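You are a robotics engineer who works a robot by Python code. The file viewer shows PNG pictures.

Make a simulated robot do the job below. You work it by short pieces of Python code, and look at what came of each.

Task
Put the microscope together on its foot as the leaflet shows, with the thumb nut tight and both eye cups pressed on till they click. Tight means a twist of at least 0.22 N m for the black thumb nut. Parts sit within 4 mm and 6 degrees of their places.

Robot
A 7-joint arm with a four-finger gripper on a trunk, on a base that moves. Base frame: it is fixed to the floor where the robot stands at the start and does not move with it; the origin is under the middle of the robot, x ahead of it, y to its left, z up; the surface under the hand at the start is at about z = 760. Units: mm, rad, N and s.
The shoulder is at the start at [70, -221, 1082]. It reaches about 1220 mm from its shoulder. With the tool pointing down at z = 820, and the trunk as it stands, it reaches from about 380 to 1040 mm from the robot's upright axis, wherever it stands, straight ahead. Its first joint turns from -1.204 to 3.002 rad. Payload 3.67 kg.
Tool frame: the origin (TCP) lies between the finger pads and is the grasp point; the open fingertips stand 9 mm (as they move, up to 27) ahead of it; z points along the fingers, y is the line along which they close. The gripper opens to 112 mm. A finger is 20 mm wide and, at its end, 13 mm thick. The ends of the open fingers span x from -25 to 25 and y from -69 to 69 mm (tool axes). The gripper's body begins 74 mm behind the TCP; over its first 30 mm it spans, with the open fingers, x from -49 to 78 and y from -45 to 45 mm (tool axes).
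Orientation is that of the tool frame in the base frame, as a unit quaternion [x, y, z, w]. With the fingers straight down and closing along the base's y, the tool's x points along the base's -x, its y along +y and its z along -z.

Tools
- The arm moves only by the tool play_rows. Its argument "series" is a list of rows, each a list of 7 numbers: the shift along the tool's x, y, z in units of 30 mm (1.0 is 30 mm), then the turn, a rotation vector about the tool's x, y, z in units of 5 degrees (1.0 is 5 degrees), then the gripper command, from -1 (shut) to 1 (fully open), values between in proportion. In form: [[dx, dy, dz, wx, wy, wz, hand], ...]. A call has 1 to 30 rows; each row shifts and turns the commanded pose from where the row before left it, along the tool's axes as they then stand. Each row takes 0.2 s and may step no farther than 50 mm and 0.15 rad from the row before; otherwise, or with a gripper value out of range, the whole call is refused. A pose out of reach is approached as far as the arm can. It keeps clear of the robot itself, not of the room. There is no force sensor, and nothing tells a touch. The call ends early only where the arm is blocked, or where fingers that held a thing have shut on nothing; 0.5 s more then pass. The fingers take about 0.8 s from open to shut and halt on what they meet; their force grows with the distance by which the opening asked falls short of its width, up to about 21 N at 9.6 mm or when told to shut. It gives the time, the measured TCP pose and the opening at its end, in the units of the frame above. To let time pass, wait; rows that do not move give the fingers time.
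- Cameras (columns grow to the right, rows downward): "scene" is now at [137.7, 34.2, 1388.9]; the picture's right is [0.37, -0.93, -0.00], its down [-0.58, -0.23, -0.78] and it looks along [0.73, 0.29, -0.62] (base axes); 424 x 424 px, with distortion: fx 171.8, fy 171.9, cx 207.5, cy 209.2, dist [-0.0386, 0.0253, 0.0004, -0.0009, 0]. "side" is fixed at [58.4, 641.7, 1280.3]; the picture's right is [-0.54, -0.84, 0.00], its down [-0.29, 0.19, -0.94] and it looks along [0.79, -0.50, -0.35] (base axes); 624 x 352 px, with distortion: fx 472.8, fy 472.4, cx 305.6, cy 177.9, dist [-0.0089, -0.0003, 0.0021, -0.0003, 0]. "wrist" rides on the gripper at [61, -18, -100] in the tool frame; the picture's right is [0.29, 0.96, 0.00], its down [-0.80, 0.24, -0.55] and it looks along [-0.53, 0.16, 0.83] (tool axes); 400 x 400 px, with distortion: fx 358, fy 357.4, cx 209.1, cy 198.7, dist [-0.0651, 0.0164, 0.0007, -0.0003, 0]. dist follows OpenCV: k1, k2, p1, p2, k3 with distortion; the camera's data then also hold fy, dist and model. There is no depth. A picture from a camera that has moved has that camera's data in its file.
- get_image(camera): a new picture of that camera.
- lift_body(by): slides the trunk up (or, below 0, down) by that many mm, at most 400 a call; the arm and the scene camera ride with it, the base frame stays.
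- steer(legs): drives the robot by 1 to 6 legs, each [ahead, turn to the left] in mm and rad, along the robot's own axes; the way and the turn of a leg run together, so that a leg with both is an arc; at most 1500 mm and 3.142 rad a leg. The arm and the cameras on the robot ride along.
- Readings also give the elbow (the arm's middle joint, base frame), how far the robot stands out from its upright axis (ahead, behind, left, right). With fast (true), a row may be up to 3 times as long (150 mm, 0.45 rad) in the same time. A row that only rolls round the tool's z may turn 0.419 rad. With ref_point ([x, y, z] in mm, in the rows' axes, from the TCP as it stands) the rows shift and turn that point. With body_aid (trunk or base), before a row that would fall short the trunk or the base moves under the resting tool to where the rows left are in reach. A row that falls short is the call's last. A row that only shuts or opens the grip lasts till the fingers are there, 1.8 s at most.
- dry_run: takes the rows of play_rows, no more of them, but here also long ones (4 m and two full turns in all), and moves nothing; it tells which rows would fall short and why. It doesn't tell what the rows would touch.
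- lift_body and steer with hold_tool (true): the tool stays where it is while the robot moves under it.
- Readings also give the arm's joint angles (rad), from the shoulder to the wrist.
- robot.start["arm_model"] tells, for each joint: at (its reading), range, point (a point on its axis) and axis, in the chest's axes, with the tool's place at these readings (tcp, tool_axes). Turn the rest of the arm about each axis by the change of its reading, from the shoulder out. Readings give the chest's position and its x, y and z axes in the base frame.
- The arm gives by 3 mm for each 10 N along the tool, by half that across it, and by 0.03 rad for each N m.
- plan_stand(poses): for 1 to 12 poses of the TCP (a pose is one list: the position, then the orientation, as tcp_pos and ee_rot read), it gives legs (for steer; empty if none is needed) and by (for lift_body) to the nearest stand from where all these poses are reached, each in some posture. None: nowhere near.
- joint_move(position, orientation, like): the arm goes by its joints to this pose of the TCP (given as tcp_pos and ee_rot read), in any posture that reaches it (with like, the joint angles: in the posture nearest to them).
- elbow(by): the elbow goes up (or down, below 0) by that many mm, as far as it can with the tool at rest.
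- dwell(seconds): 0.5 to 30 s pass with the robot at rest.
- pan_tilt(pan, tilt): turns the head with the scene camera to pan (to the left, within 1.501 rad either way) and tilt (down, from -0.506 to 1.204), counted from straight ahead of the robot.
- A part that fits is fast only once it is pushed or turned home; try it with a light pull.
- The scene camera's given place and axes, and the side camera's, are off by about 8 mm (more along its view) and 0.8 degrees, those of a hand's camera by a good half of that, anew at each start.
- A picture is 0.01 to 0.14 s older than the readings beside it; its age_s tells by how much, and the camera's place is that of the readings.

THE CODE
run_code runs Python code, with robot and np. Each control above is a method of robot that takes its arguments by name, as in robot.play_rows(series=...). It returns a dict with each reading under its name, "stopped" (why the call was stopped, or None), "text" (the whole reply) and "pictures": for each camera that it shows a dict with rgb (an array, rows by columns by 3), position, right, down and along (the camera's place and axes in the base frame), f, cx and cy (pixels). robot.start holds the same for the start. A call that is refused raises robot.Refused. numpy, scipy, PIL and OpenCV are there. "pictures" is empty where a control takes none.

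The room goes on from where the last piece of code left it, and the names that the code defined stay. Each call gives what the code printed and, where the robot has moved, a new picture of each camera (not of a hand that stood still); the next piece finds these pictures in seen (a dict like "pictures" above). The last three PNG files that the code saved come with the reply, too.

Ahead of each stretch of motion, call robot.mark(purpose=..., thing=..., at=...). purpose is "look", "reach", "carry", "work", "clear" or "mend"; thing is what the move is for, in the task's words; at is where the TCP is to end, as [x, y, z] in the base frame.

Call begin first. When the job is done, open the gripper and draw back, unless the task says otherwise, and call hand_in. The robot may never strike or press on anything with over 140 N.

Request:
begin()

```text
The code runs in /workdir/runs/start0.
t: 0.0
tcp_pos: [682.9, -269.0, 1179.5]
ee_rot: [0.0, 1.0, 0.001, -0.001]
finger_gap: 112.0
joint angles: [2.892, 0.082, -0.017, 1.763, -0.084, -1.127, -0.002]
elbow: [233.0, -263.5, 1577.9]
trunk travel left (down, up): [-530.0, 310.0]
robot x, y, heading: [1.3, -0.7, -0.006]
stands out: [732.0, 280.0, 300.0, 348.0]
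chest position: [0.3, 0.3, 1081.8]
chest axes: [[1.0, 0.0, -0.0001], [0.0, 1.0, 0.0003], [0.0001, -0.0003, 1.0]]
head pan, tilt: [0.377, 0.674]
at 0 s; pictures: scene, wrist, side
```

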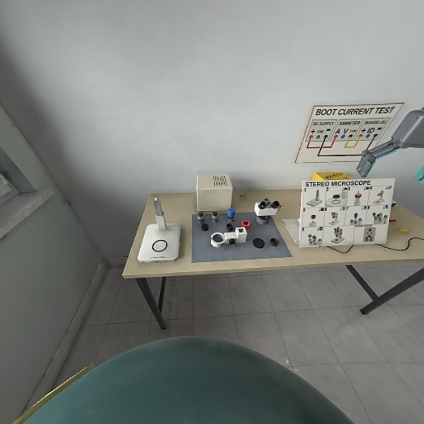

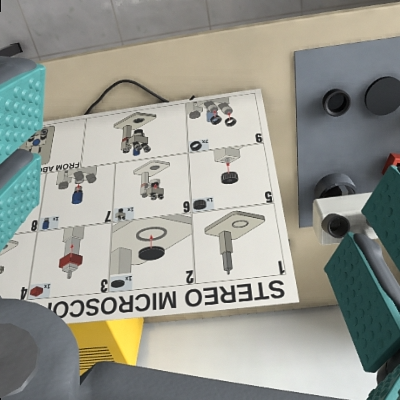

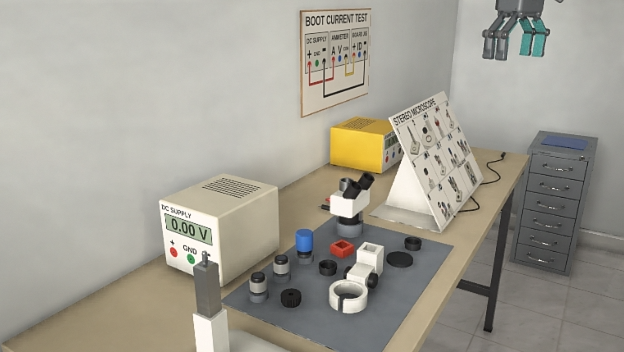

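```python
import cv2, json
from PIL import Image
print(robot.start.keys())
print(robot.start['text'])
print(robot.start['arm_model'])
P=robot.start['pictures']
for k,v in P.items():
    print(k,{a:b for a,b in v.items() if a!='rgb'})
def save(name,img,box=None,s=3,rot=0):
    if box: img=img[box[1]:box[3],box[0]:box[2]]
    im=cv2.resize(img,None,fx=s,fy=s,interpolation=cv2.INTER_CUBIC)
    if rot: im=np.rot90(im,rot)
    Image.fromarray(np.ascontiguousarray(im)).save(name)
save('a.png',P['wrist']['rgb'],(0,70,320,330),4,2)
save('b.png',P['side']['rgb'],(170,150,470,352),4)
save('c.png',P['scene']['rgb'],(120,160,410,280),5)
```

```text
dict_keys(['stopped', 'text', 't', 'tcp_pos', 'ee_rot', 'finger_gap', 'joint angles', 'elbow', 'trunk travel left (down, up)', 'robot x, y, heading', 'stands out', 'chest position', 'chest axes', 'head pan, tilt', 'pictures', 'arm_model'])
t: 0.0
tcp_pos: [682.9, -269.0, 1179.5]
ee_rot: [0.0, 1.0, 0.001, -0.001]
finger_gap: 112.0
joint angles: [2.892, 0.082, -0.017, 1.763, -0.084, -1.127, -0.002]
elbow: [233.0, -263.5, 1577.9]
trunk travel left (down, up): [-530.0, 310.0]
robot x, y, heading: [1.3, -0.7, -0.006]
stands out: [732.0, 280.0, 300.0, 348.0]
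chest position: [0.3, 0.3, 1081.8]
chest axes: [[1.0, 0.0, -0.0001], [0.0, 1.0, 0.0003], [0.0001, -0.0003, 1.0]]
head pan, tilt: [0.377, 0.674]
{'at': [2.89184, 0.08238, -0.01798, 1.76313, -0.08343, -1.12783, -0.00192], 'range': [[-1.15192, 2.96706], [-0.40143, 2.56563], [-2.56563, 2.56563], [0.03491, 2.51327], [-2.86234, 2.86234], [-2.00713, 2.00713], [-3.00197, 3.00197]], 'point': [[69.8, -135.8, 0.1], [69.8, -221.1, 0.2], [108.3, -233.9, 150.8], [233.3, -264.4, 493.3], [387.7, -267.8, 460.4], [682.6, -268.4, 320.5], [682.6, -268.4, 265.5]], 'axis': [[0.0, -1.0, 0.0003], [0.969, -0.0001, -0.247], [0.2462, -0.082, 0.9658], [0.0377, 0.9965, 0.075], [0.9036, -0.002, -0.4285], [-0.002, -1.0, 0.0003], [0.0002, -0.0003, -1.0]], 'slides': [False, False, False, False, False, False, False], 'tcp': [682.6, -268.5, 99.0], 'tool_axes': [[-1.0, 0.0, -0.0002], [0.0, 1.0, -0.0003], [0.0002, -0.0003, -1.0]]}
scene {'position': array([ 137.7,   34.2, 1388.9]), 'right': array([ 3.682e-01, -9.297e-01, -3.000e-04]), 'down': array([-0.5799, -0.2294, -0.7817]), 'along': array([ 0.7267,  0.2881, -0.6236]), 'f': 171.8, 'cx': 207.5, 'cy': 209.2, 'fy': 171.9, 'dist': array([-0.0386,  0.0253,  0.0004, -0.0009,  0.    ]), 'model': 'radial', 'age_s': 0.032}
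wrist {'position': array([ 623.2, -287.9, 1278.5]), 'right': array([-2.887e-01,  9.574e-01,  8.000e-04]), 'down': array([0.7974, 0.2399, 0.5538]), 'along': array([ 0.5301,  0.1605, -0.8327]), 'f': 358.0, 'cx': 209.1, 'cy': 198.7, 'fy': 357.4, 'dist': array([-0.0651,  0.0164,  0.0007, -0.0003,  0.    ]), 'model': 'radial', 'age_s': 0.048}
side {'position': array([  58.4,  641.7, 1280.3]), 'right': array([-0.5363, -0.844 ,  0.    ]), 'down': array([-0.2947,  0.1872, -0.9371]), 'along': array([ 0.7909, -0.5025, -0.3491]), 'f': 472.8, 'cx': 305.6, 'cy': 177.9, 'fy': 472.4, 'dist': array([-0.0089, -0.0003,  0.0021, -0.0003,  0.    ]), 'model': 'radial', 'age_s': 0.071}
at 0 s; pictures: a.png, b.png, c.png
```

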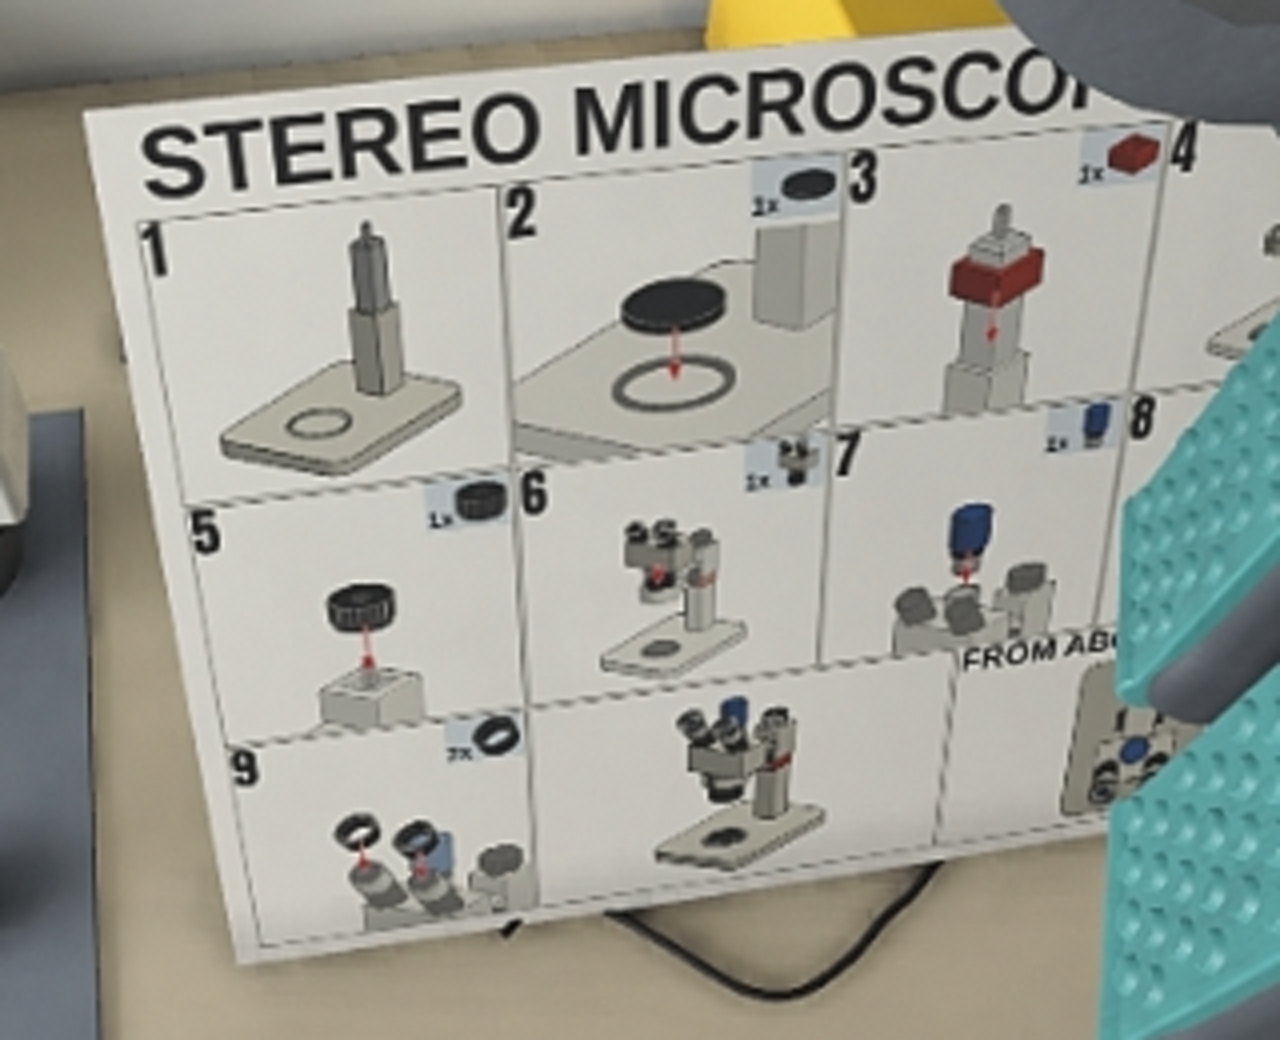

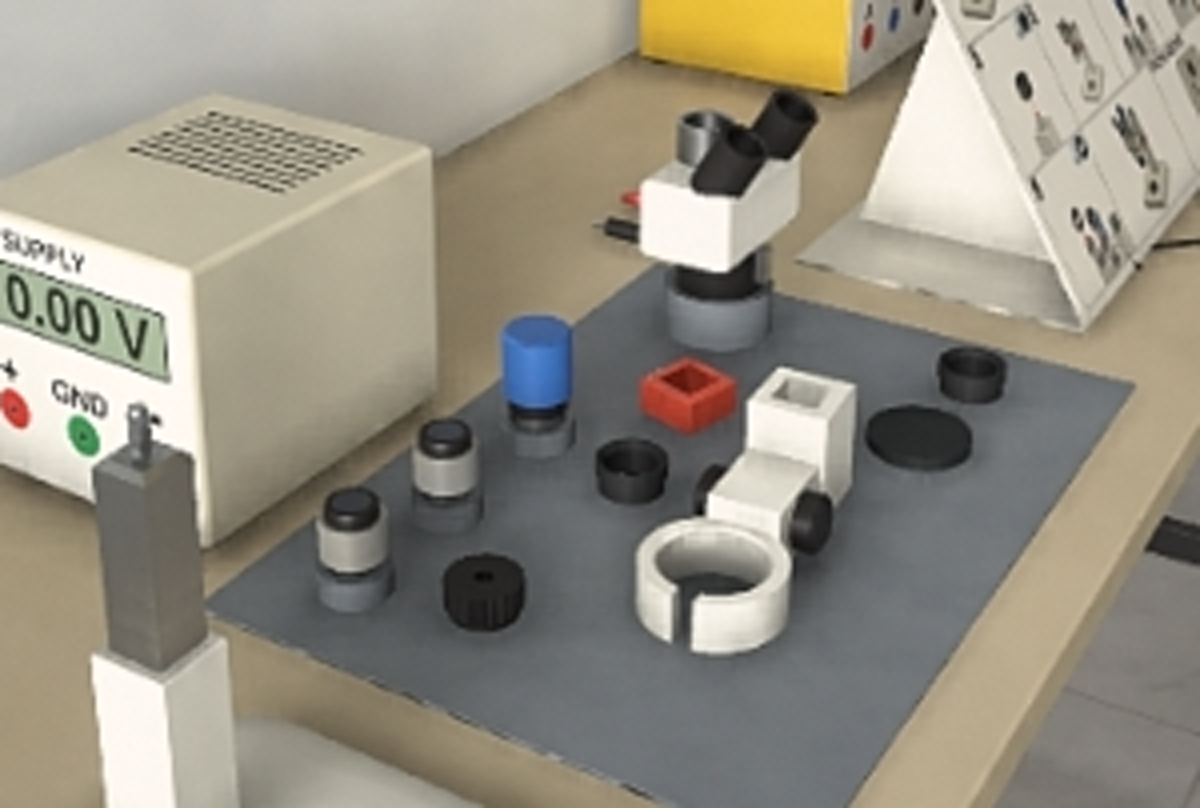

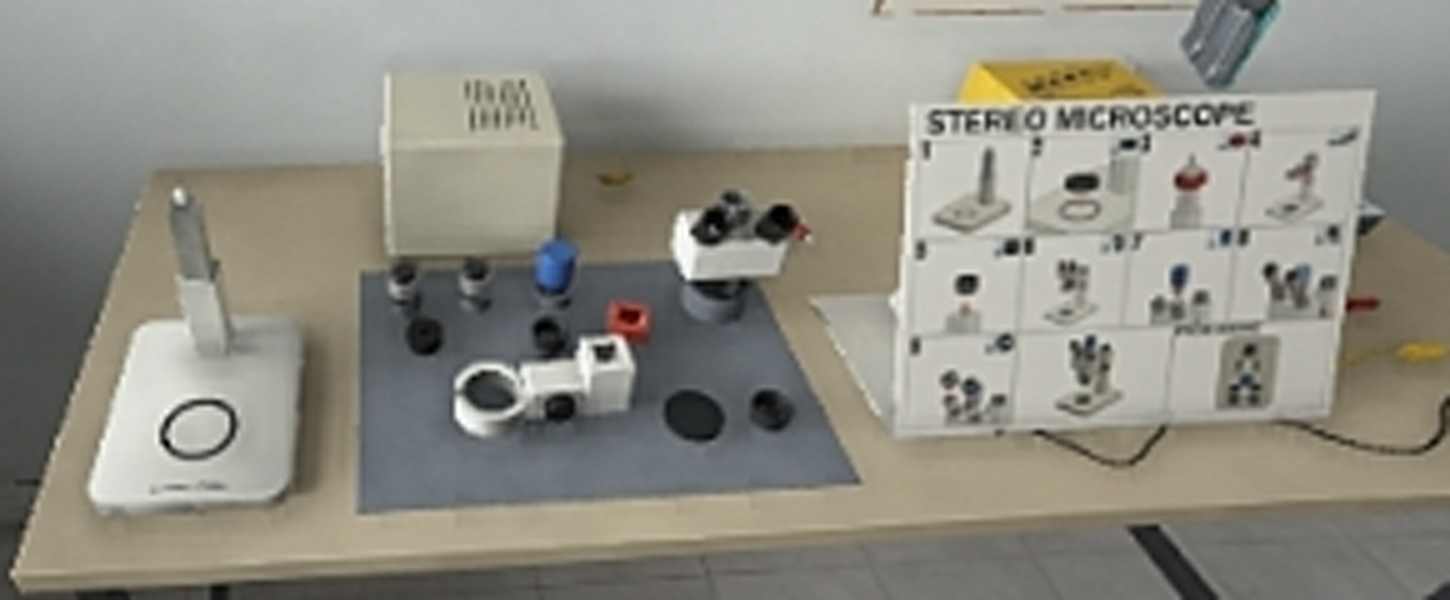

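```python
from scipy.spatial.transform import Rotation as Rot
from scipy.optimize import least_squares
np.set_printoptions(precision=2,suppress=True,linewidth=150)
def camR(c):
    M=np.array([c['right'],c['down'],c['along']],float)
    u,s,vt=np.linalg.svd(M); return u@vt
def camK(c): return np.array([[c['f'],0,c['cx']],[0,c['fy'],c['cy']],[0,0,1.]])
def proj(c,X):
    X=np.atleast_2d(np.array(X,float)); Xc=(X-c['position'])@camR(c).T
    x=Xc[:,0]/Xc[:,2]; y=Xc[:,1]/Xc[:,2]; k1,k2,p1,p2,k3=c['dist']; r2=x*x+y*y
    g=1+k1*r2+k2*r2*r2+k3*r2**3
    xd=x*g+2*p1*x*y+p2*(r2+2*x*x); yd=y*g+p1*(r2+2*y*y)+2*p2*x*y
    return np.stack([c['f']*xd+c['cx'],c['fy']*yd+c['cy']],1)
def ray(c,uv):
    uv=np.array(uv,float).reshape(-1,1,2)
    n=cv2.undistortPointsIter(uv,camK(c),np.array(c['dist'],float),None,None,(3,50,1e-9)).reshape(-1,2)
    d=np.c_[n,np.ones(len(n))]@camR(c); return d/np.linalg.norm(d,axis=1)[:,None]
def onz(c,uv,z):
    d=ray(c,uv); t=(z-c['position'][2])/d[:,2]; return np.squeeze(c['position']+d*t[:,None])
def tri(*obs):
    A=np.zeros((3,3));b=np.zeros(3)
    for c,uv in obs:
        d=ray(c,uv)[0]; M=np.eye(3)-np.outer(d,d); A+=M; b+=M@c['position']
    X=np.linalg.solve(A,b); return X,[proj(c,X)[0]-np.array(uv) for c,uv in obs]
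def grab(cam,n=8):
    ims=[]
    for i in range(n):
        r=robot.get_image(camera=cam); c=r['pictures'][cam]; ims.append(c['rgb'].astype(float))
    c=dict(c); c['rgb']=np.clip(np.mean(ims,0)+.5,0,255).astype(np.uint8); c['sd']=np.std(ims,0).mean()
    c['r']={k:v for k,v in r.items() if k!='pictures'}
    return c
S0=grab('scene');D0=grab('side');W0=grab('wrist')
print(S0['sd'],D0['sd'],W0['sd'],W0['r'])
def ortho(c,z,x0,x1,y0,y1,res=0.5):
    xs=np.arange(x1,x0,-res); ys=np.arange(y1,y0,-res)
    Y,X=np.meshgrid(ys,xs); uv=proj(c,np.c_[X.ravel(),Y.ravel(),np.full(X.size,z)]).astype(np.float32)
    return cv2.remap(c['rgb'],uv[:,0].reshape(X.shape),uv[:,1].reshape(X.shape),cv2.INTER_CUBIC)
def gridded(im,x0,x1,y0,y1,res,step=50):
    im=im.copy()
    for x in range(int(np.ceil(x0/step)*step),int(x1),step):
        v=int(round((x1-x)/res)); cv2.line(im,(0,v),(im.shape[1],v),(255,255,0),1); cv2.putText(im,str(x),(2,v-2),0,0.45,(255,0,0),1)
    for y in range(int(np.ceil(y0/step)*step),int(y1),step):
        u=int(round((y1-y)/res)); cv2.line(im,(u,0),(u,im.shape[0]),(255,255,0),1); cv2.putText(im,str(y),(u+2,12),0,0.45,(255,0,0),1)
    return im
for n,c in (('a',S0),('b',D0),('c',W0)):
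    Image.fromarray(gridded(ortho(c,760,400,1100,-300,650,0.8),400,1100,-300,650,0.8)).save(n+'.png')
```

```text
0.691078087016269 0.6905064453608644 2.610696772105422 {'stopped': None, 'text': 'taken', 'taken': ''}
at 0 s; pictures: a.png, b.png, c.png
```

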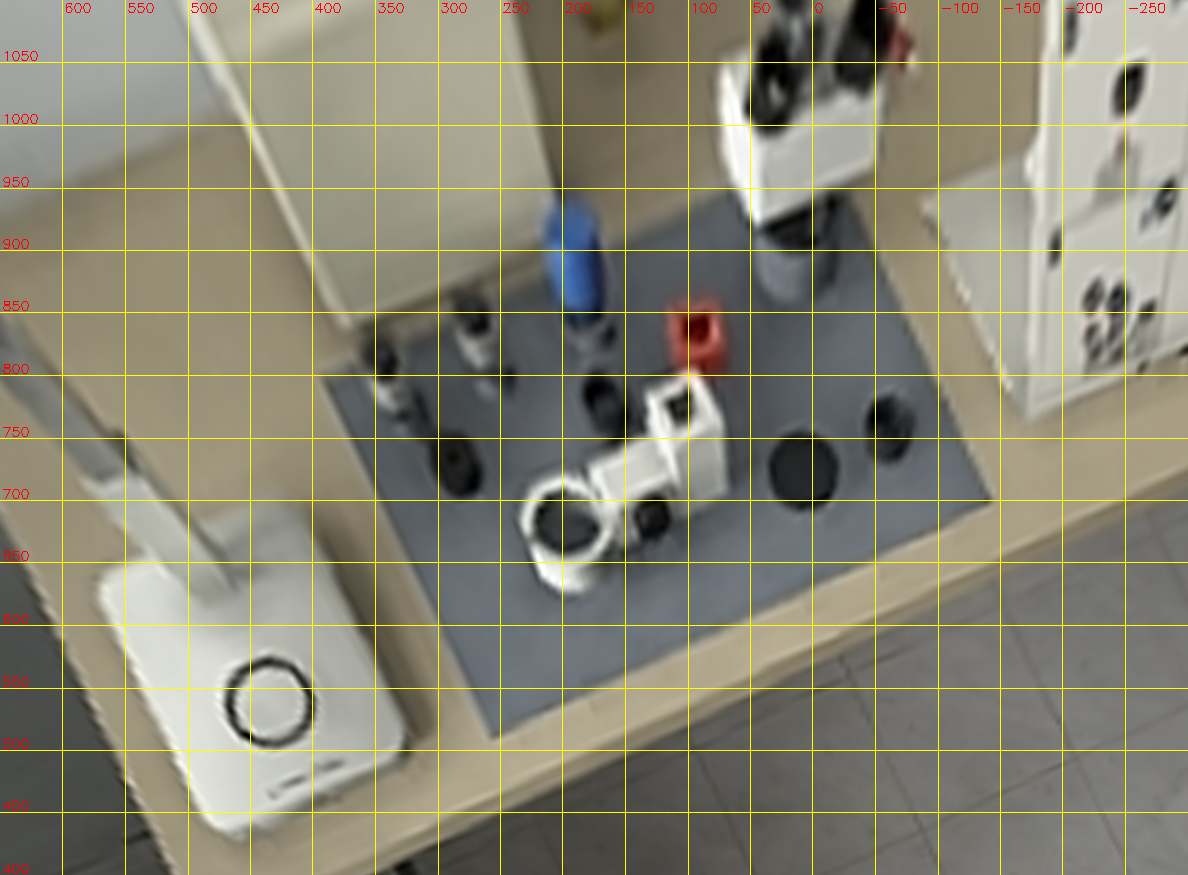

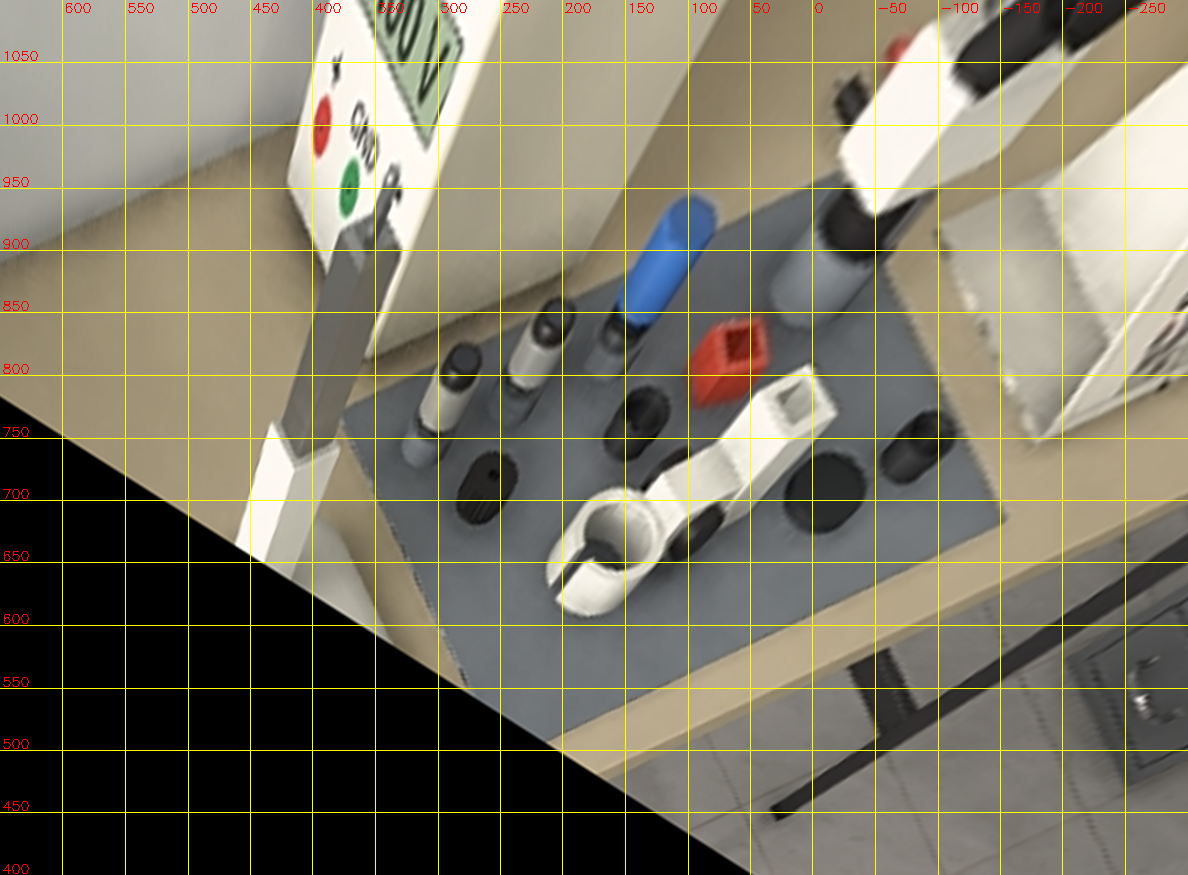

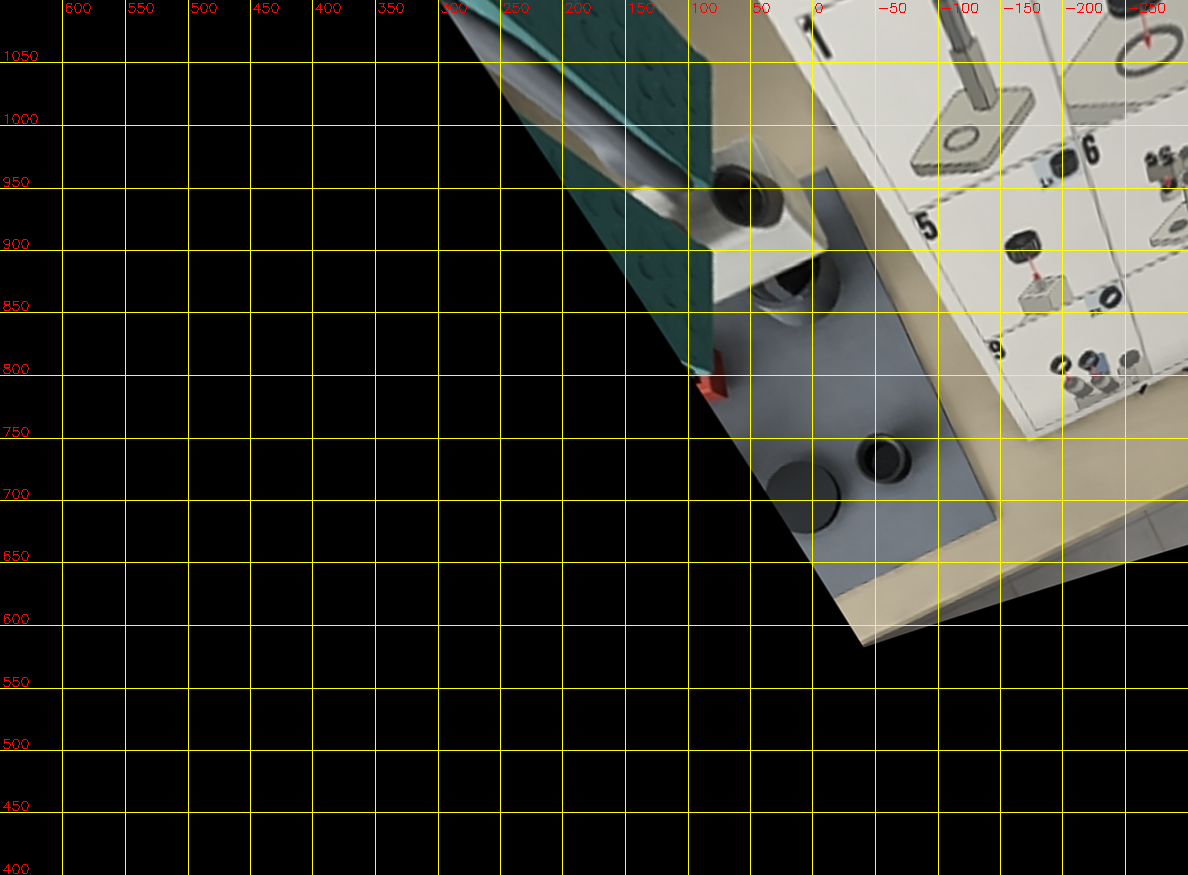

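```python
W0=grab('wrist',24)
save('a.png',W0['rgb'],None,3)
save('b.png',W0['rgb'],(0,85,290,225),6,2)
save('c.png',D0['rgb'],(360,0,600,240),5)
```

```text
at 0 s; pictures: a.png, b.png, c.png
```

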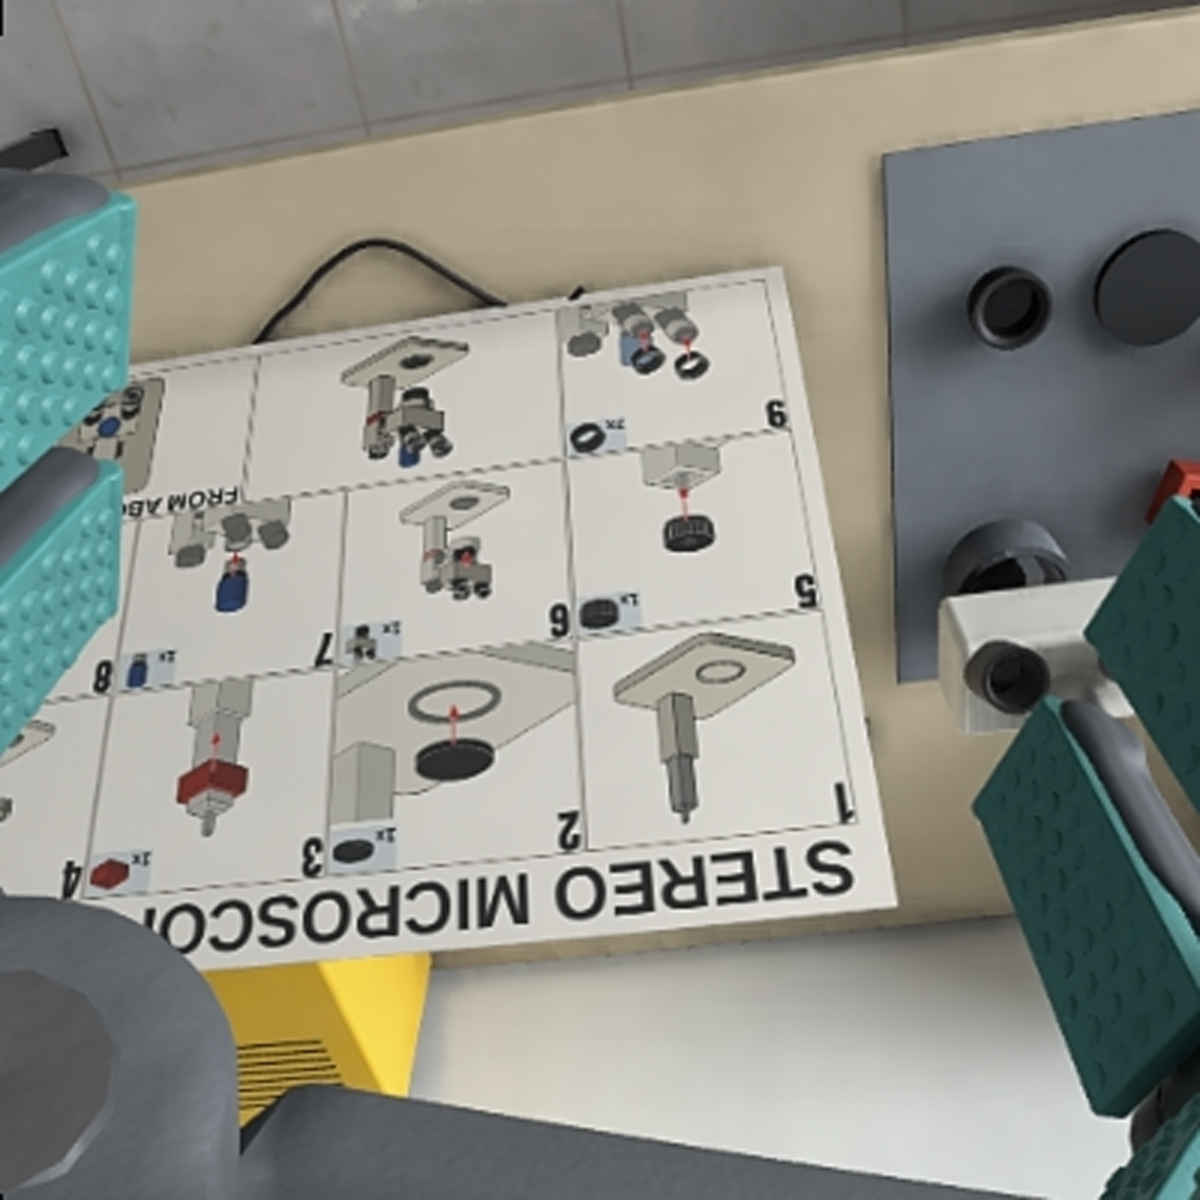

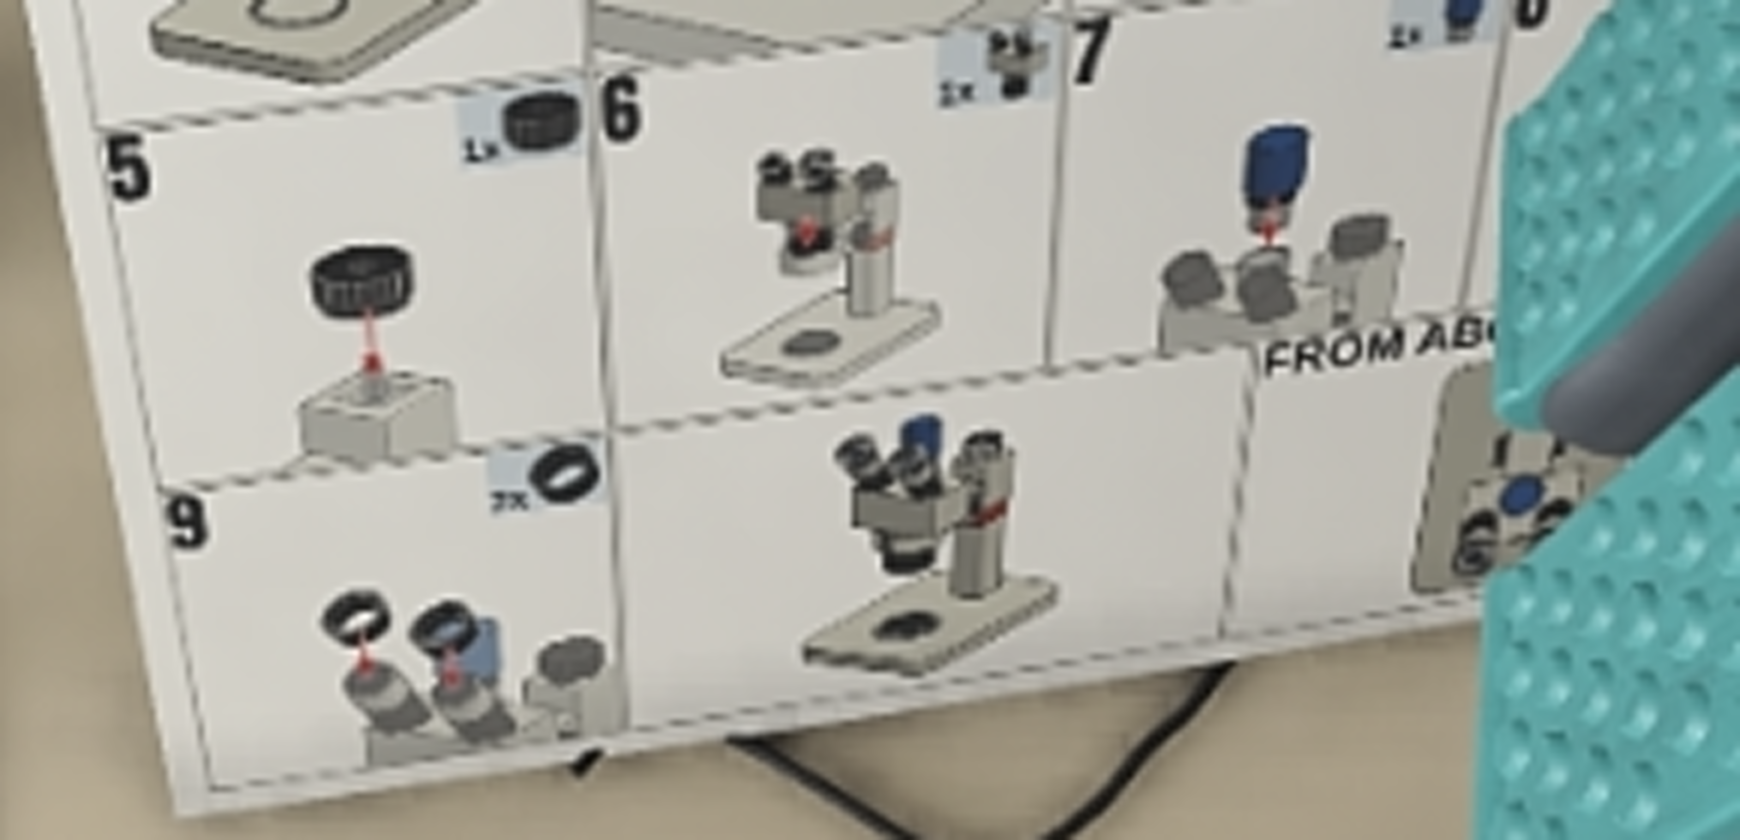

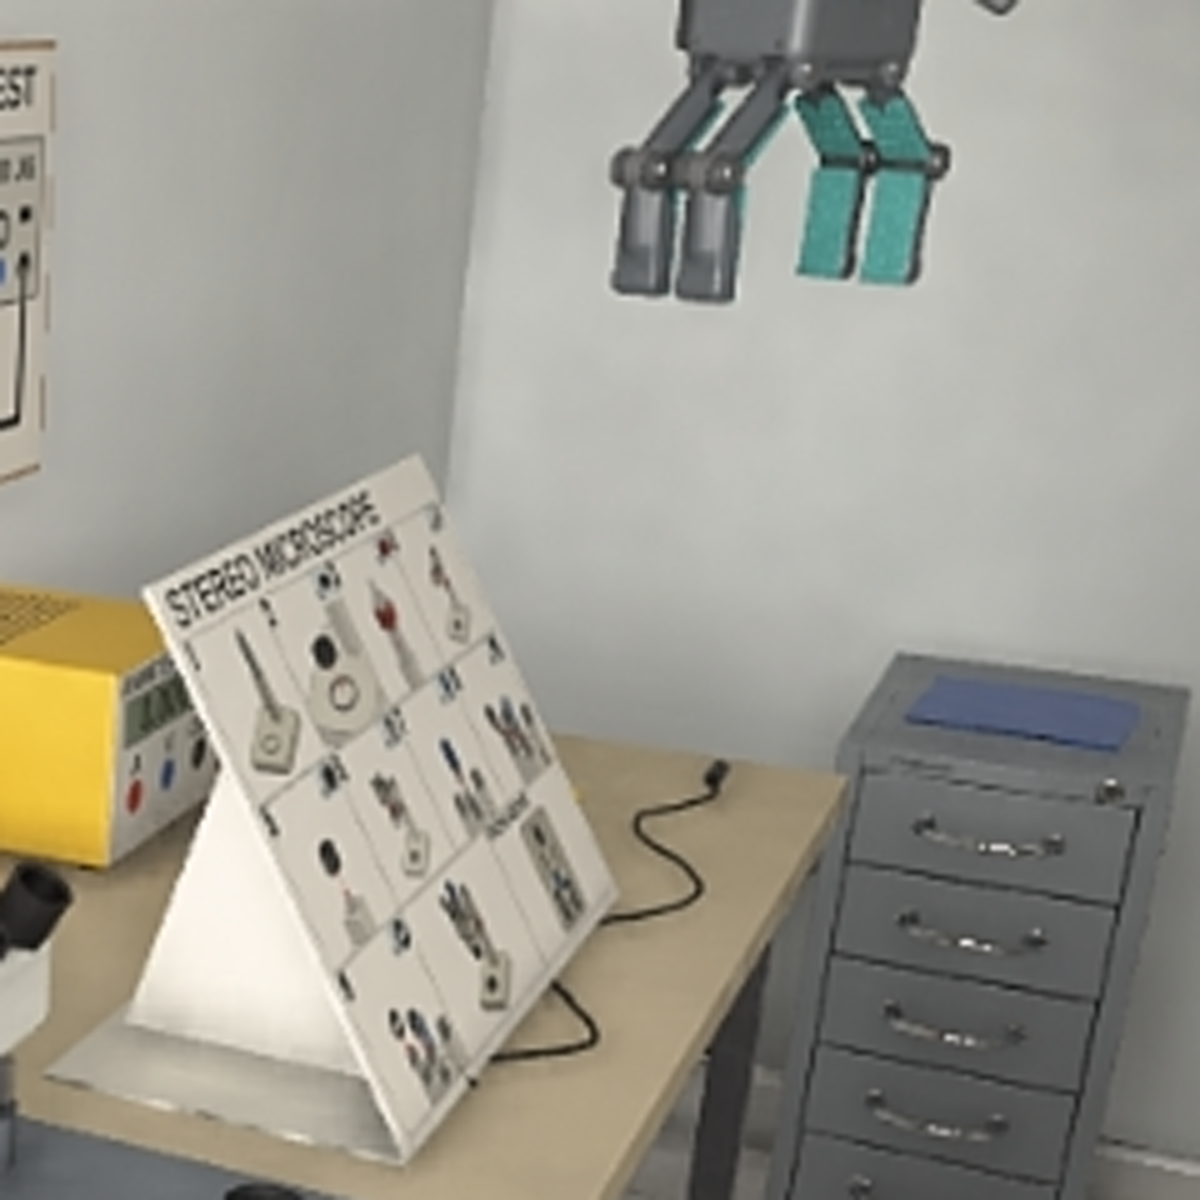

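```python
r0=robot.start
Rt=Rot.from_quat(r0['ee_rot']).as_matrix(); pt=np.array(r0['tcp_pos'])
print(r0['ee_rot'],r0['tcp_pos'])
print('cam in tool',Rt.T@(W0['position']-pt)); print(np.round(camR(W0)@Rt,4).tolist())
pts=[[x,y,9] for y in (56,-56) for x in (25,5,-5,-25)]
print(proj(W0,np.array(pts)@Rt.T+pt)*3+1)
def sc(u,v): return (120+(u+.5)/5-.5,160+(v+.5)/5-.5)
def sd(u,v): return (170+(u+.5)/4-.5,150+(v+.5)/4-.5)
for n,a,b in [('stud',(180,190),(140,408)),('matFR',(860,483),(1135,384)),('matBL',(360,272),(205,607)),('plate',(694,414),(919,434)),('red',(629,311),(688,376)),('sleeve',(604,349),(803,388)),('blue',(556,250),(538,330)),('ep1',(403,270),(352,502)),('ep2',(475,267),(445,432)),('nut',(424,329),(484,577)),('ring',(490,386),(713,561)),('port',(735,200),(702,122)),('leafBL',(895,438),(1083,332))]:
    print(n,*tri((S0,sc(*a)),(D0,sd(*b))))
def Rtool(yaw,tilt=0):
    # yaw: heading of tool -x (deg); tilt: lean of fingers away along heading
    return (Rot.from_euler('z',yaw,degrees=True)*Rot.from_euler('y',-tilt,degrees=True)*Rot.from_quat([0,1,0,0])).as_matrix()
def pose7(p,R): return list(map(float,p))+Rot.from_matrix(R).as_quat().tolist()
ps=[pose7([703,7,785],Rtool(24)),pose7([515,425,805],Rtool(24)),pose7([610,465,1100],Rtool(24)),pose7([610,465,920],Rtool(24)),pose7([870,10,860],Rtool(24)),pose7([690,110,800],Rtool(-66)),pose7([460,430,1100],Rtool(24,30)),pose7([870,10,1050],Rtool(24))]
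print(robot.plan_stand(poses=ps))
```

```text
[0.0, 1.0, 0.001, -0.001] [682.9, -269.0, 1179.5]
cam in tool [ 59.9  -18.7  -98.92]
[[0.2887, 0.9574, 0.0017], [-0.7962, 0.241, -0.5549], [-0.5317, 0.1588, 0.8319]]
[[1169.41  473.77]
 [1081.47  612.08]
 [1041.96  673.58]
 [ 970.7   783.49]
 [ 160.25  176.46]
 [ 147.74  362.35]
 [ 142.8   443.65]
 [ 134.91  586.79]]
stud [608.07 456.61 970.7 ] [array([0.  , 1.49]), array([-2.08, -4.19])]
matFR [ 677.15 -138.34  774.04] [array([-0.01,  1.63]), array([-1.98, -2.46])]
matBL [770.83 379.99 770.72] [array([-0.12,  1.89]), array([-2.62, -5.05])]
plate [696.83   6.71 778.76] [array([-0.08,  1.73]), array([-2.19, -3.11])]
red [791.18  88.98 795.57] [array([-0.09,  1.81]), array([-2.15, -3.65])]
sleeve [688.99  95.72 836.46] [array([-0.1 ,  1.85]), array([-2.29, -3.59])]
blue [808.46 173.2  837.89] [array([-0.06,  1.55]), array([-1.81, -3.34])]
ep1 [744.03 315.17 817.04] [array([-0.09,  1.66]), array([-2.21, -4.11])]
ep2 [775.44 248.24 817.39] [array([-0.08,  1.63]), array([-2.06, -3.78])]
nut [697.68 273.48 788.82] [array([-0.15,  1.89]), array([-2.62, -4.51])]
ring [642.53 185.87 797.18] [array([-0.18,  2.14]), array([-2.97, -4.59])]
port [877.84  15.73 897.8 ] [array([-0.04,  1.23]), array([-1.2 , -2.32])]
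leafBL [ 742.83 -168.41  770.67] [array([-0.01,  1.67]), array([-1.92, -2.57])]
{'stopped': None, 'text': 'legs: [[0.0, -1.571], [-75.0, 0.0], [0.0, 1.833]]\nby: 0.0', 'legs': [[0.0, -1.571], [-75.0, 0.0], [0.0, 1.833]], 'by': 0.0, 'pictures': {}}
at 0 s; pictures: scene, wrist, side
```

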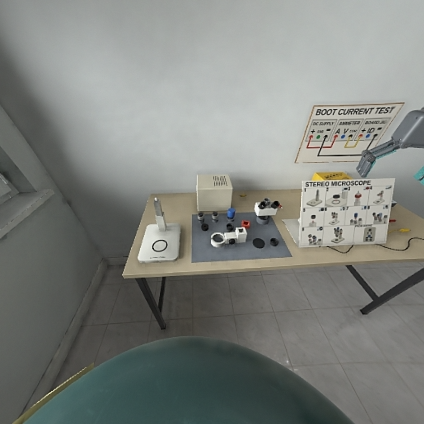

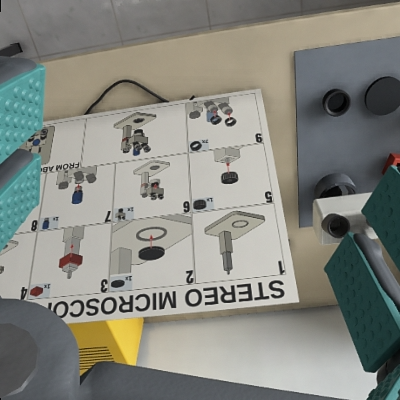

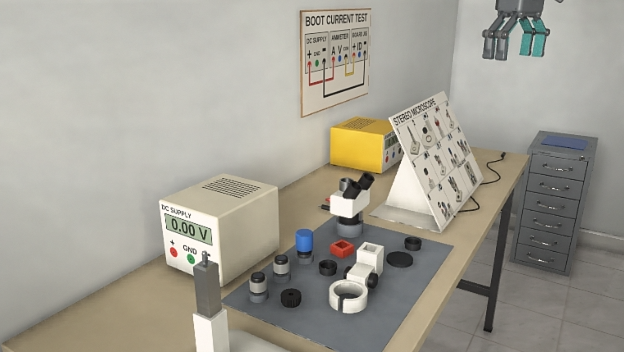

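```python
for p in ps:
    r=robot.plan_stand(poses=[p]); print(np.array(p),r['legs'],r['by'])
AM=r0['arm_model']
def fk(q,full=False):
    T=np.eye(4); pts=[]
    for i in range(7):
        a=np.array(AM['axis'][i]);a/=np.linalg.norm(a);p=np.array(AM['point'][i])
        pts.append(T[:3,:3]@p+T[:3,3])
        R=Rot.from_rotvec(a*(q[i]-AM['at'][i])).as_matrix();E=np.eye(4);E[:3,:3]=R;E[:3,3]=p-R@p;T=T@E
    p=T[:3,:3]@np.array(AM['tcp'])+T[:3,3];R=T[:3,:3]@np.array(AM['tool_axes']).T
    return (p,R,np.array(pts)) if full else (p,R)
def row(p0,R0,p1,R1,g):
    return list(R0.T@(np.array(p1)-p0)/30)+list(Rot.from_matrix(R0.T@R1).as_rotvec(degrees=True)/5)+[g]
def dry(p,R,wps):
    rows=[]
    for p1,R1 in wps:
        rows.append([float(x) for x in row(p,R,p1,R1,1.)]);p=np.array(p1,float);R=R1
    return robot.dry_run(series=rows)['text']
print(dry(pt,Rt,[([703,7,900],Rtool(24)),([703,7,785],Rtool(24)),([600,200,900],Rtool(24)),([515,425,805],Rtool(24)),([610,460,1050],Rtool(24)),([610,460,900],Rtool(24)),([460,430,1080],Rtool(24,30)),([480,440,1000],Rtool(24,30))]))
```

```text
[703.     7.   785.    -0.21   0.98   0.     0.  ] [] 0.0
[515.   425.   805.    -0.21   0.98   0.     0.  ] [[0.0, 0.262]] 0.0
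[ 610.    465.   1100.     -0.21    0.98    0.      0.  ] [[0.0, 0.785], [106.1, 0.0], [0.0, -0.785]] 0.0
[610.   465.   920.    -0.21   0.98   0.     0.  ] [[0.0, -1.571], [-150.0, 0.0], [0.0, 1.571]] 0.0
[870.    10.   860.    -0.21   0.98   0.     0.  ] [[75.0, 0.0]] 0.0
[690.   110.   800.     0.54   0.84   0.     0.  ] [] 0.0
[ 460.    430.   1100.     -0.2     0.94    0.05    0.25] [] -100.0
[ 870.     10.   1050.     -0.21    0.98    0.      0.  ] [[75.0, 0.0]] 0.0
every row is in reach
at 0 s; pictures: scene, wrist, side
```

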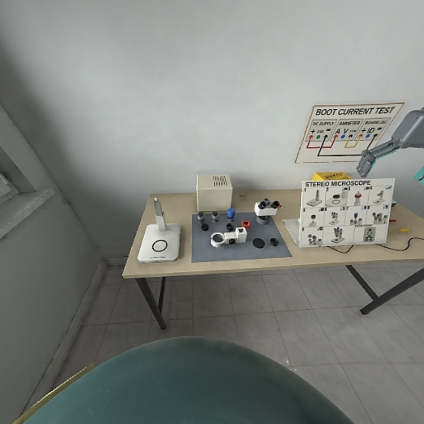

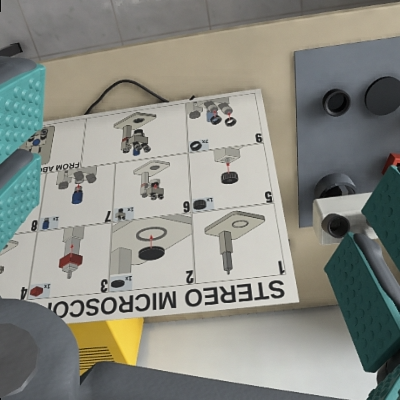

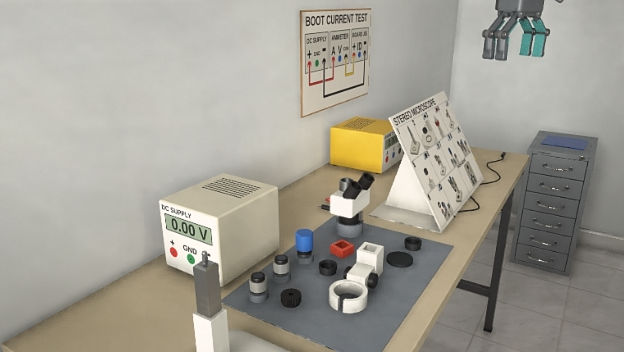

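```python
print(dry(pt,Rt,[([703,7,900],Rtool(24)),([875,10,1000],Rtool(24)),([875,10,850],Rtool(24)),([700,200,1080],Rtool(24)),([520,430,1080],Rtool(24)),([520,430,950],Rtool(24)),([610,460,1050],Rtool(90)),([610,460,990],Rtool(150)),([610,460,990],Rtool(30)),([610,460,990],Rtool(-90))]))
from scipy.interpolate import PchipInterpolator, CubicSpline
LOG=[];PICS={}
cur={'p':pt.copy(),'R':Rtool(0),'g':112.,'r':r0}
def gcmd(gap): return float(np.clip(gap/56.-1,-1,1))
def report(r):
    Rm=Rot.from_quat(r['ee_rot']).as_matrix()
    print('t',r['t'],'tcp',r['tcp_pos'],'err',np.array(r['tcp_pos'])-cur['p'],'rot err deg',Rot.from_matrix(Rm@cur['R'].T).as_rotvec(degrees=True),'gap',r['finger_gap'],'stop',r['stopped'],'q',r['joint angles'])
def play(poses,quiet=False):
    # poses: list of (p,R,gap)
    for i in range(0,len(poses),30):
        rows=[];p,R=cur['p'],cur['R']
        for p1,R1,g in poses[i:i+30]:
            rows.append([float(x) for x in row(p,R,p1,R1,gcmd(g))]);p=np.array(p1,float);R=R1
        r=robot.play_rows(series=rows)
        cur.update(p=p,R=R,g=g,r=r); LOG.append((p.copy(),R.copy(),g,{k:v for k,v in r.items() if k!='pictures'}))
        if r['stopped']: print(r['text']); break
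    if not quiet: report(r)
    return r
def path(wps,v=180.,w=32.,nmin=2,ease=True):
    # wps: list of (p,R,gap); smooth path through them, eased at both ends
    Ps=[cur['p']]+[np.array(a[0],float) for a in wps]
    Rs=[cur['R']];Gs=[cur['g']]
    for a in wps:
        Rs.append(a[1] if len(a)>1 and a[1] is not None else Rs[-1]);Gs.append(a[2] if len(a)>2 and a[2] is not None else Gs[-1])
    T=[0]
    for i in range(1,len(Ps)):
        T.append(T[-1]+max(np.linalg.norm(Ps[i]-Ps[i-1])/v,np.degrees(Rot.from_matrix(Rs[i-1].T@Rs[i]).magnitude())/w,1e-3))
    T=np.array(T);f=PchipInterpolator(T,np.array(Ps))
    n=max(nmin,int(np.ceil(T[-1]/0.2))+(1 if ease else 0))
    while True:
        wt=np.ones(n)
        if ease and n>=3: wt[0]=wt[-1]=0.5
        if ease and n>=6: wt[0]=wt[-1]=0.35;wt[1]=wt[-2]=0.75
        ts=np.cumsum(wt)/wt.sum()*T[-1];out=[]
        for t in ts:
            t=min(t,T[-1]);i=min(np.searchsorted(T,t,side='right')-1,len(T)-2);s=(t-T[i])/(T[i+1]-T[i])
            out.append((f(t),Rs[i]@Rot.from_rotvec(s*Rot.from_matrix(Rs[i].T@Rs[i+1]).as_rotvec()).as_matrix(),Gs[i]+s*(Gs[i+1]-Gs[i])))
        pp=[Ps[0]]+[o[0] for o in out];rr=[Rs[0]]+[o[1] for o in out]
        if max(np.linalg.norm(np.diff(pp,axis=0),axis=1))<49 and max(Rot.from_matrix(a.T@b).magnitude() for a,b in zip(rr,rr[1:]))<0.147: return out
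        n+=1
def go(wps,**k): return play(path(wps,**k))
def snap(name,n=8,side=False):
    c=grab('wrist',n);r=cur['r']
    c['tcp']=np.array(r['tcp_pos']);c['Rm']=Rot.from_quat(r['ee_rot']).as_matrix();c['cp']=cur['p'].copy();c['cR']=cur['R'].copy();c['gap']=r['finger_gap'];c['q']=r['joint angles']
    PICS[name]=c
    c['side']=grab('side',3);c['scene']=grab('scene',3)
    return c
def chk(c):
    print('cam in meas tool',c['Rm'].T@(c['position']-c['tcp']),'in cmd tool',c['cR'].T@(c['position']-c['cp']),'rv meas',Rot.from_matrix((camR(c)@c['Rm']).T).as_rotvec(degrees=True),'rv cmd',Rot.from_matrix((camR(c)@c['cR']).T).as_rotvec(degrees=True))
chk(snap('w0',16))
robot.mark(purpose='reach',thing='black stage plate',at=[703,7,788])
r=go([([690,-120,1080],Rtool(12),104)])
print(r['text'])
chk(snap('w1'))
save('a.png',PICS['w1']['rgb'])
```

```text
every row is in reach
cam in meas tool [ 59.9  -18.7  -98.92] in cmd tool [ 59.7 -18.9 -99. ] rv meas [-28.88 -21.58  70.95] rv cmd [-28.9  -21.41  71.  ]
t 1.7 tcp [689.9, -122.6, 1081.0] err [-0.1 -2.6  1. ] rot err deg [-0.24  0.09 -0.18] gap 104.6 stop None q [2.78, -0.031, 0.175, 1.838, -0.047, -0.946, -0.003]
t: 1.7
tcp_pos: [689.9, -122.6, 1081.0]
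ee_rot: [-0.103, 0.995, -0.002, -0.001]
finger_gap: 104.6
joint angles: [2.78, -0.031, 0.175, 1.838, -0.047, -0.946, -0.003]
elbow: [286.7, -200.9, 1555.1]
joints allow a turn about the tool's z of: [1.047, -3.84]
trunk travel left (down, up): [-530.0, 310.0]
robot x, y, heading: [1.3, -0.7, -0.006]
stands out: [751.0, 280.0, 300.0, 300.0]
chest position: [-0.1, 0.4, 1081.9]
chest axes: [[1.0, -0.0001, 0.0002], [0.0001, 1.0, 0.0002], [-0.0002, -0.0002, 1.0]]
head pan, tilt: [0.377, 0.674]
cam in meas tool [ 61.77 -16.11 -99.69] in cmd tool [  62.21  -18.06 -100.9 ] rv meas [-28.86 -21.5   71.11] rv cmd [-28.56 -21.57  71.26]
at 2 s; pictures: scene, wrist, side, a.png
```

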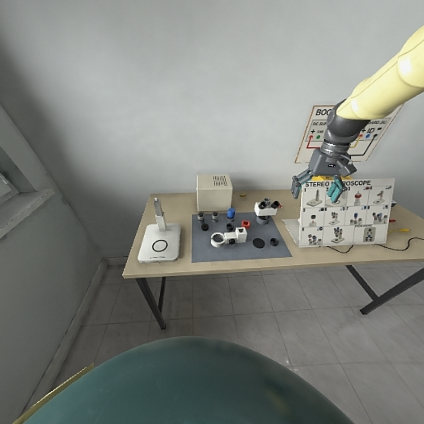

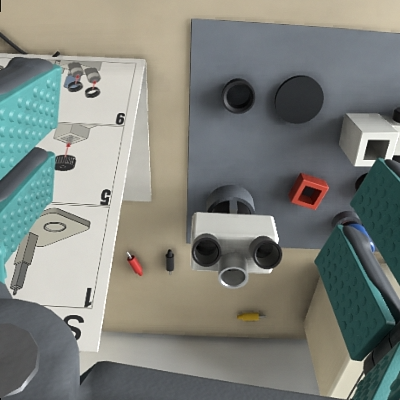

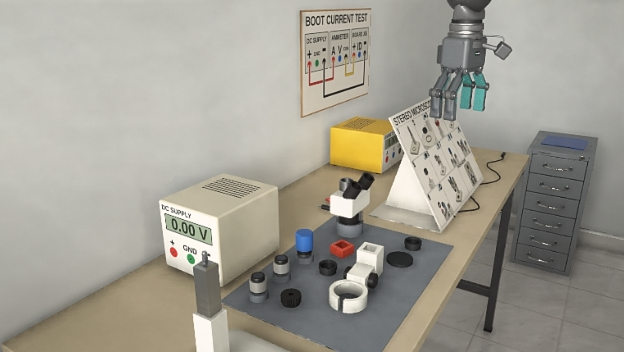

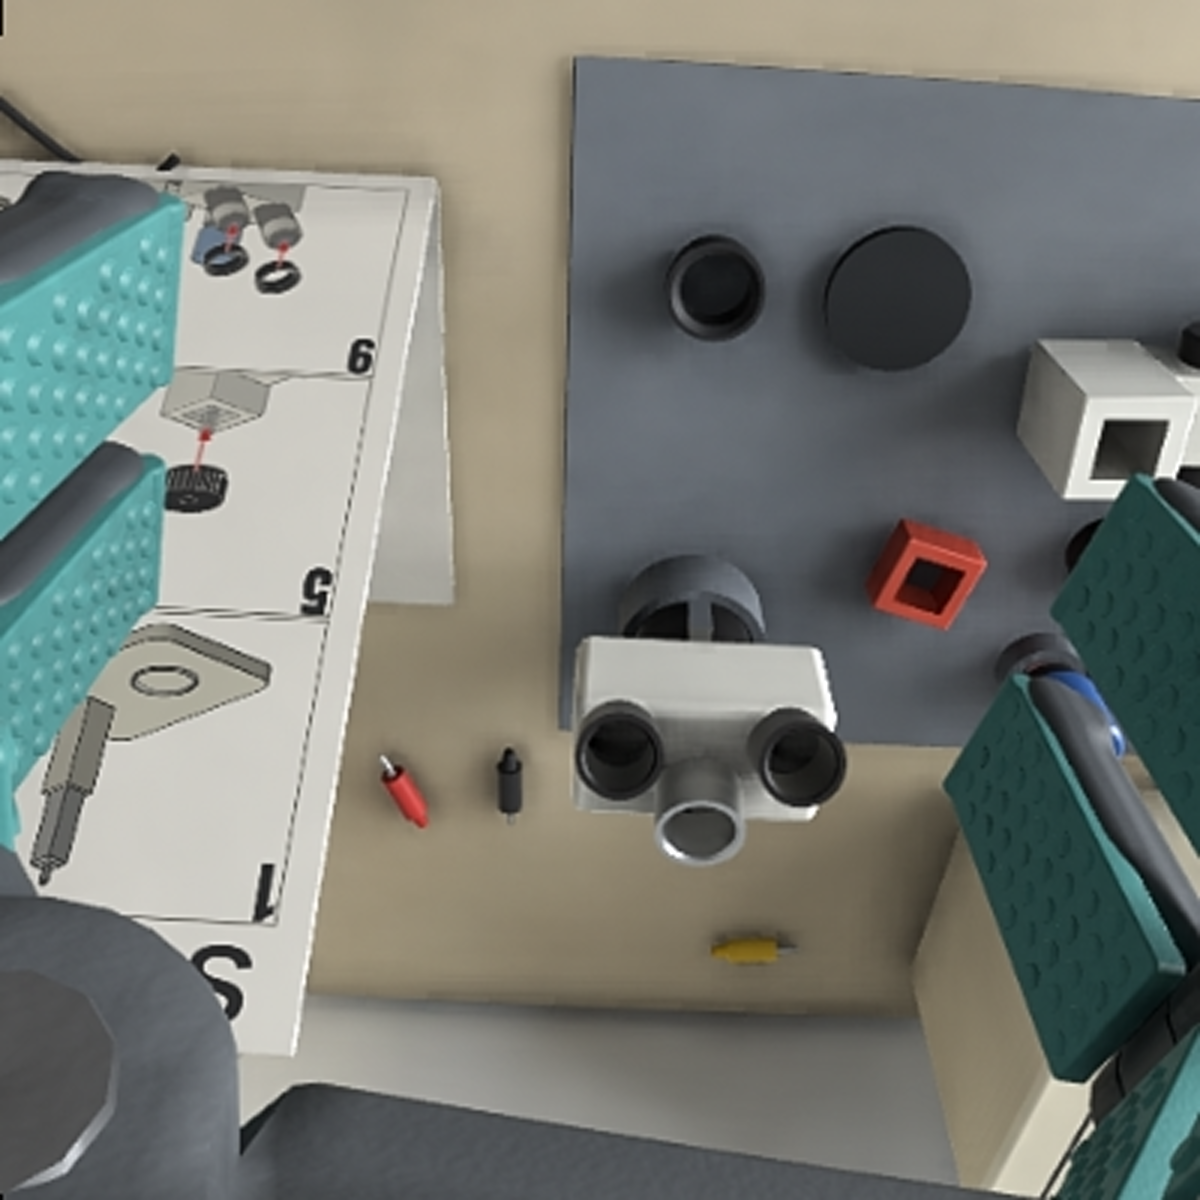

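```python
r=go([([695,-45,985],Rtool(45),90)])
chk(snap('w2')); print(r["joints allow a turn about the tool's z of"] if "joints allow a turn about the tool's z of" in r else None)
r=go([([700,5,890],Rtool(84),76)])
chk(snap('w3')); print(r.get("joints allow a turn about the tool's z of"))
save('a.png',PICS['w2']['rgb']);save('b.png',PICS['w3']['rgb'])
```

```text
t 3.5 tcp [696.4, -46.4, 985.3] err [ 1.4 -1.4  0.3] rot err deg [-0.19  0.17  0.03] gap 89.6 stop None q [2.616, -0.017, 0.34, 1.847, -0.216, -0.806, -0.328]
cam in meas tool [ 59.2  -17.33 -97.33] in cmd tool [ 58.76 -19.3  -97.9 ] rv meas [-29.12 -21.5   71.03] rv cmd [-28.94 -21.29  71.05]
[1.047, -3.316]
t 5.7 tcp [700.7, 5.3, 890.3] err [0.7 0.3 0.3] rot err deg [ 0.15 -0.17 -0.  ] gap 75.0 stop None q [2.431, 0.002, 0.461, 1.829, -0.464, -0.707, -0.745]
cam in meas tool [ 61.47 -18.22 -98.43] in cmd tool [ 61.39 -18.62 -98.6 ] rv meas [-28.88 -21.46  71.04] rv cmd [-28.86 -21.7   70.97]
[1.396, -2.793]
at 6 s; pictures: scene, wrist, side, a.png, b.png
```

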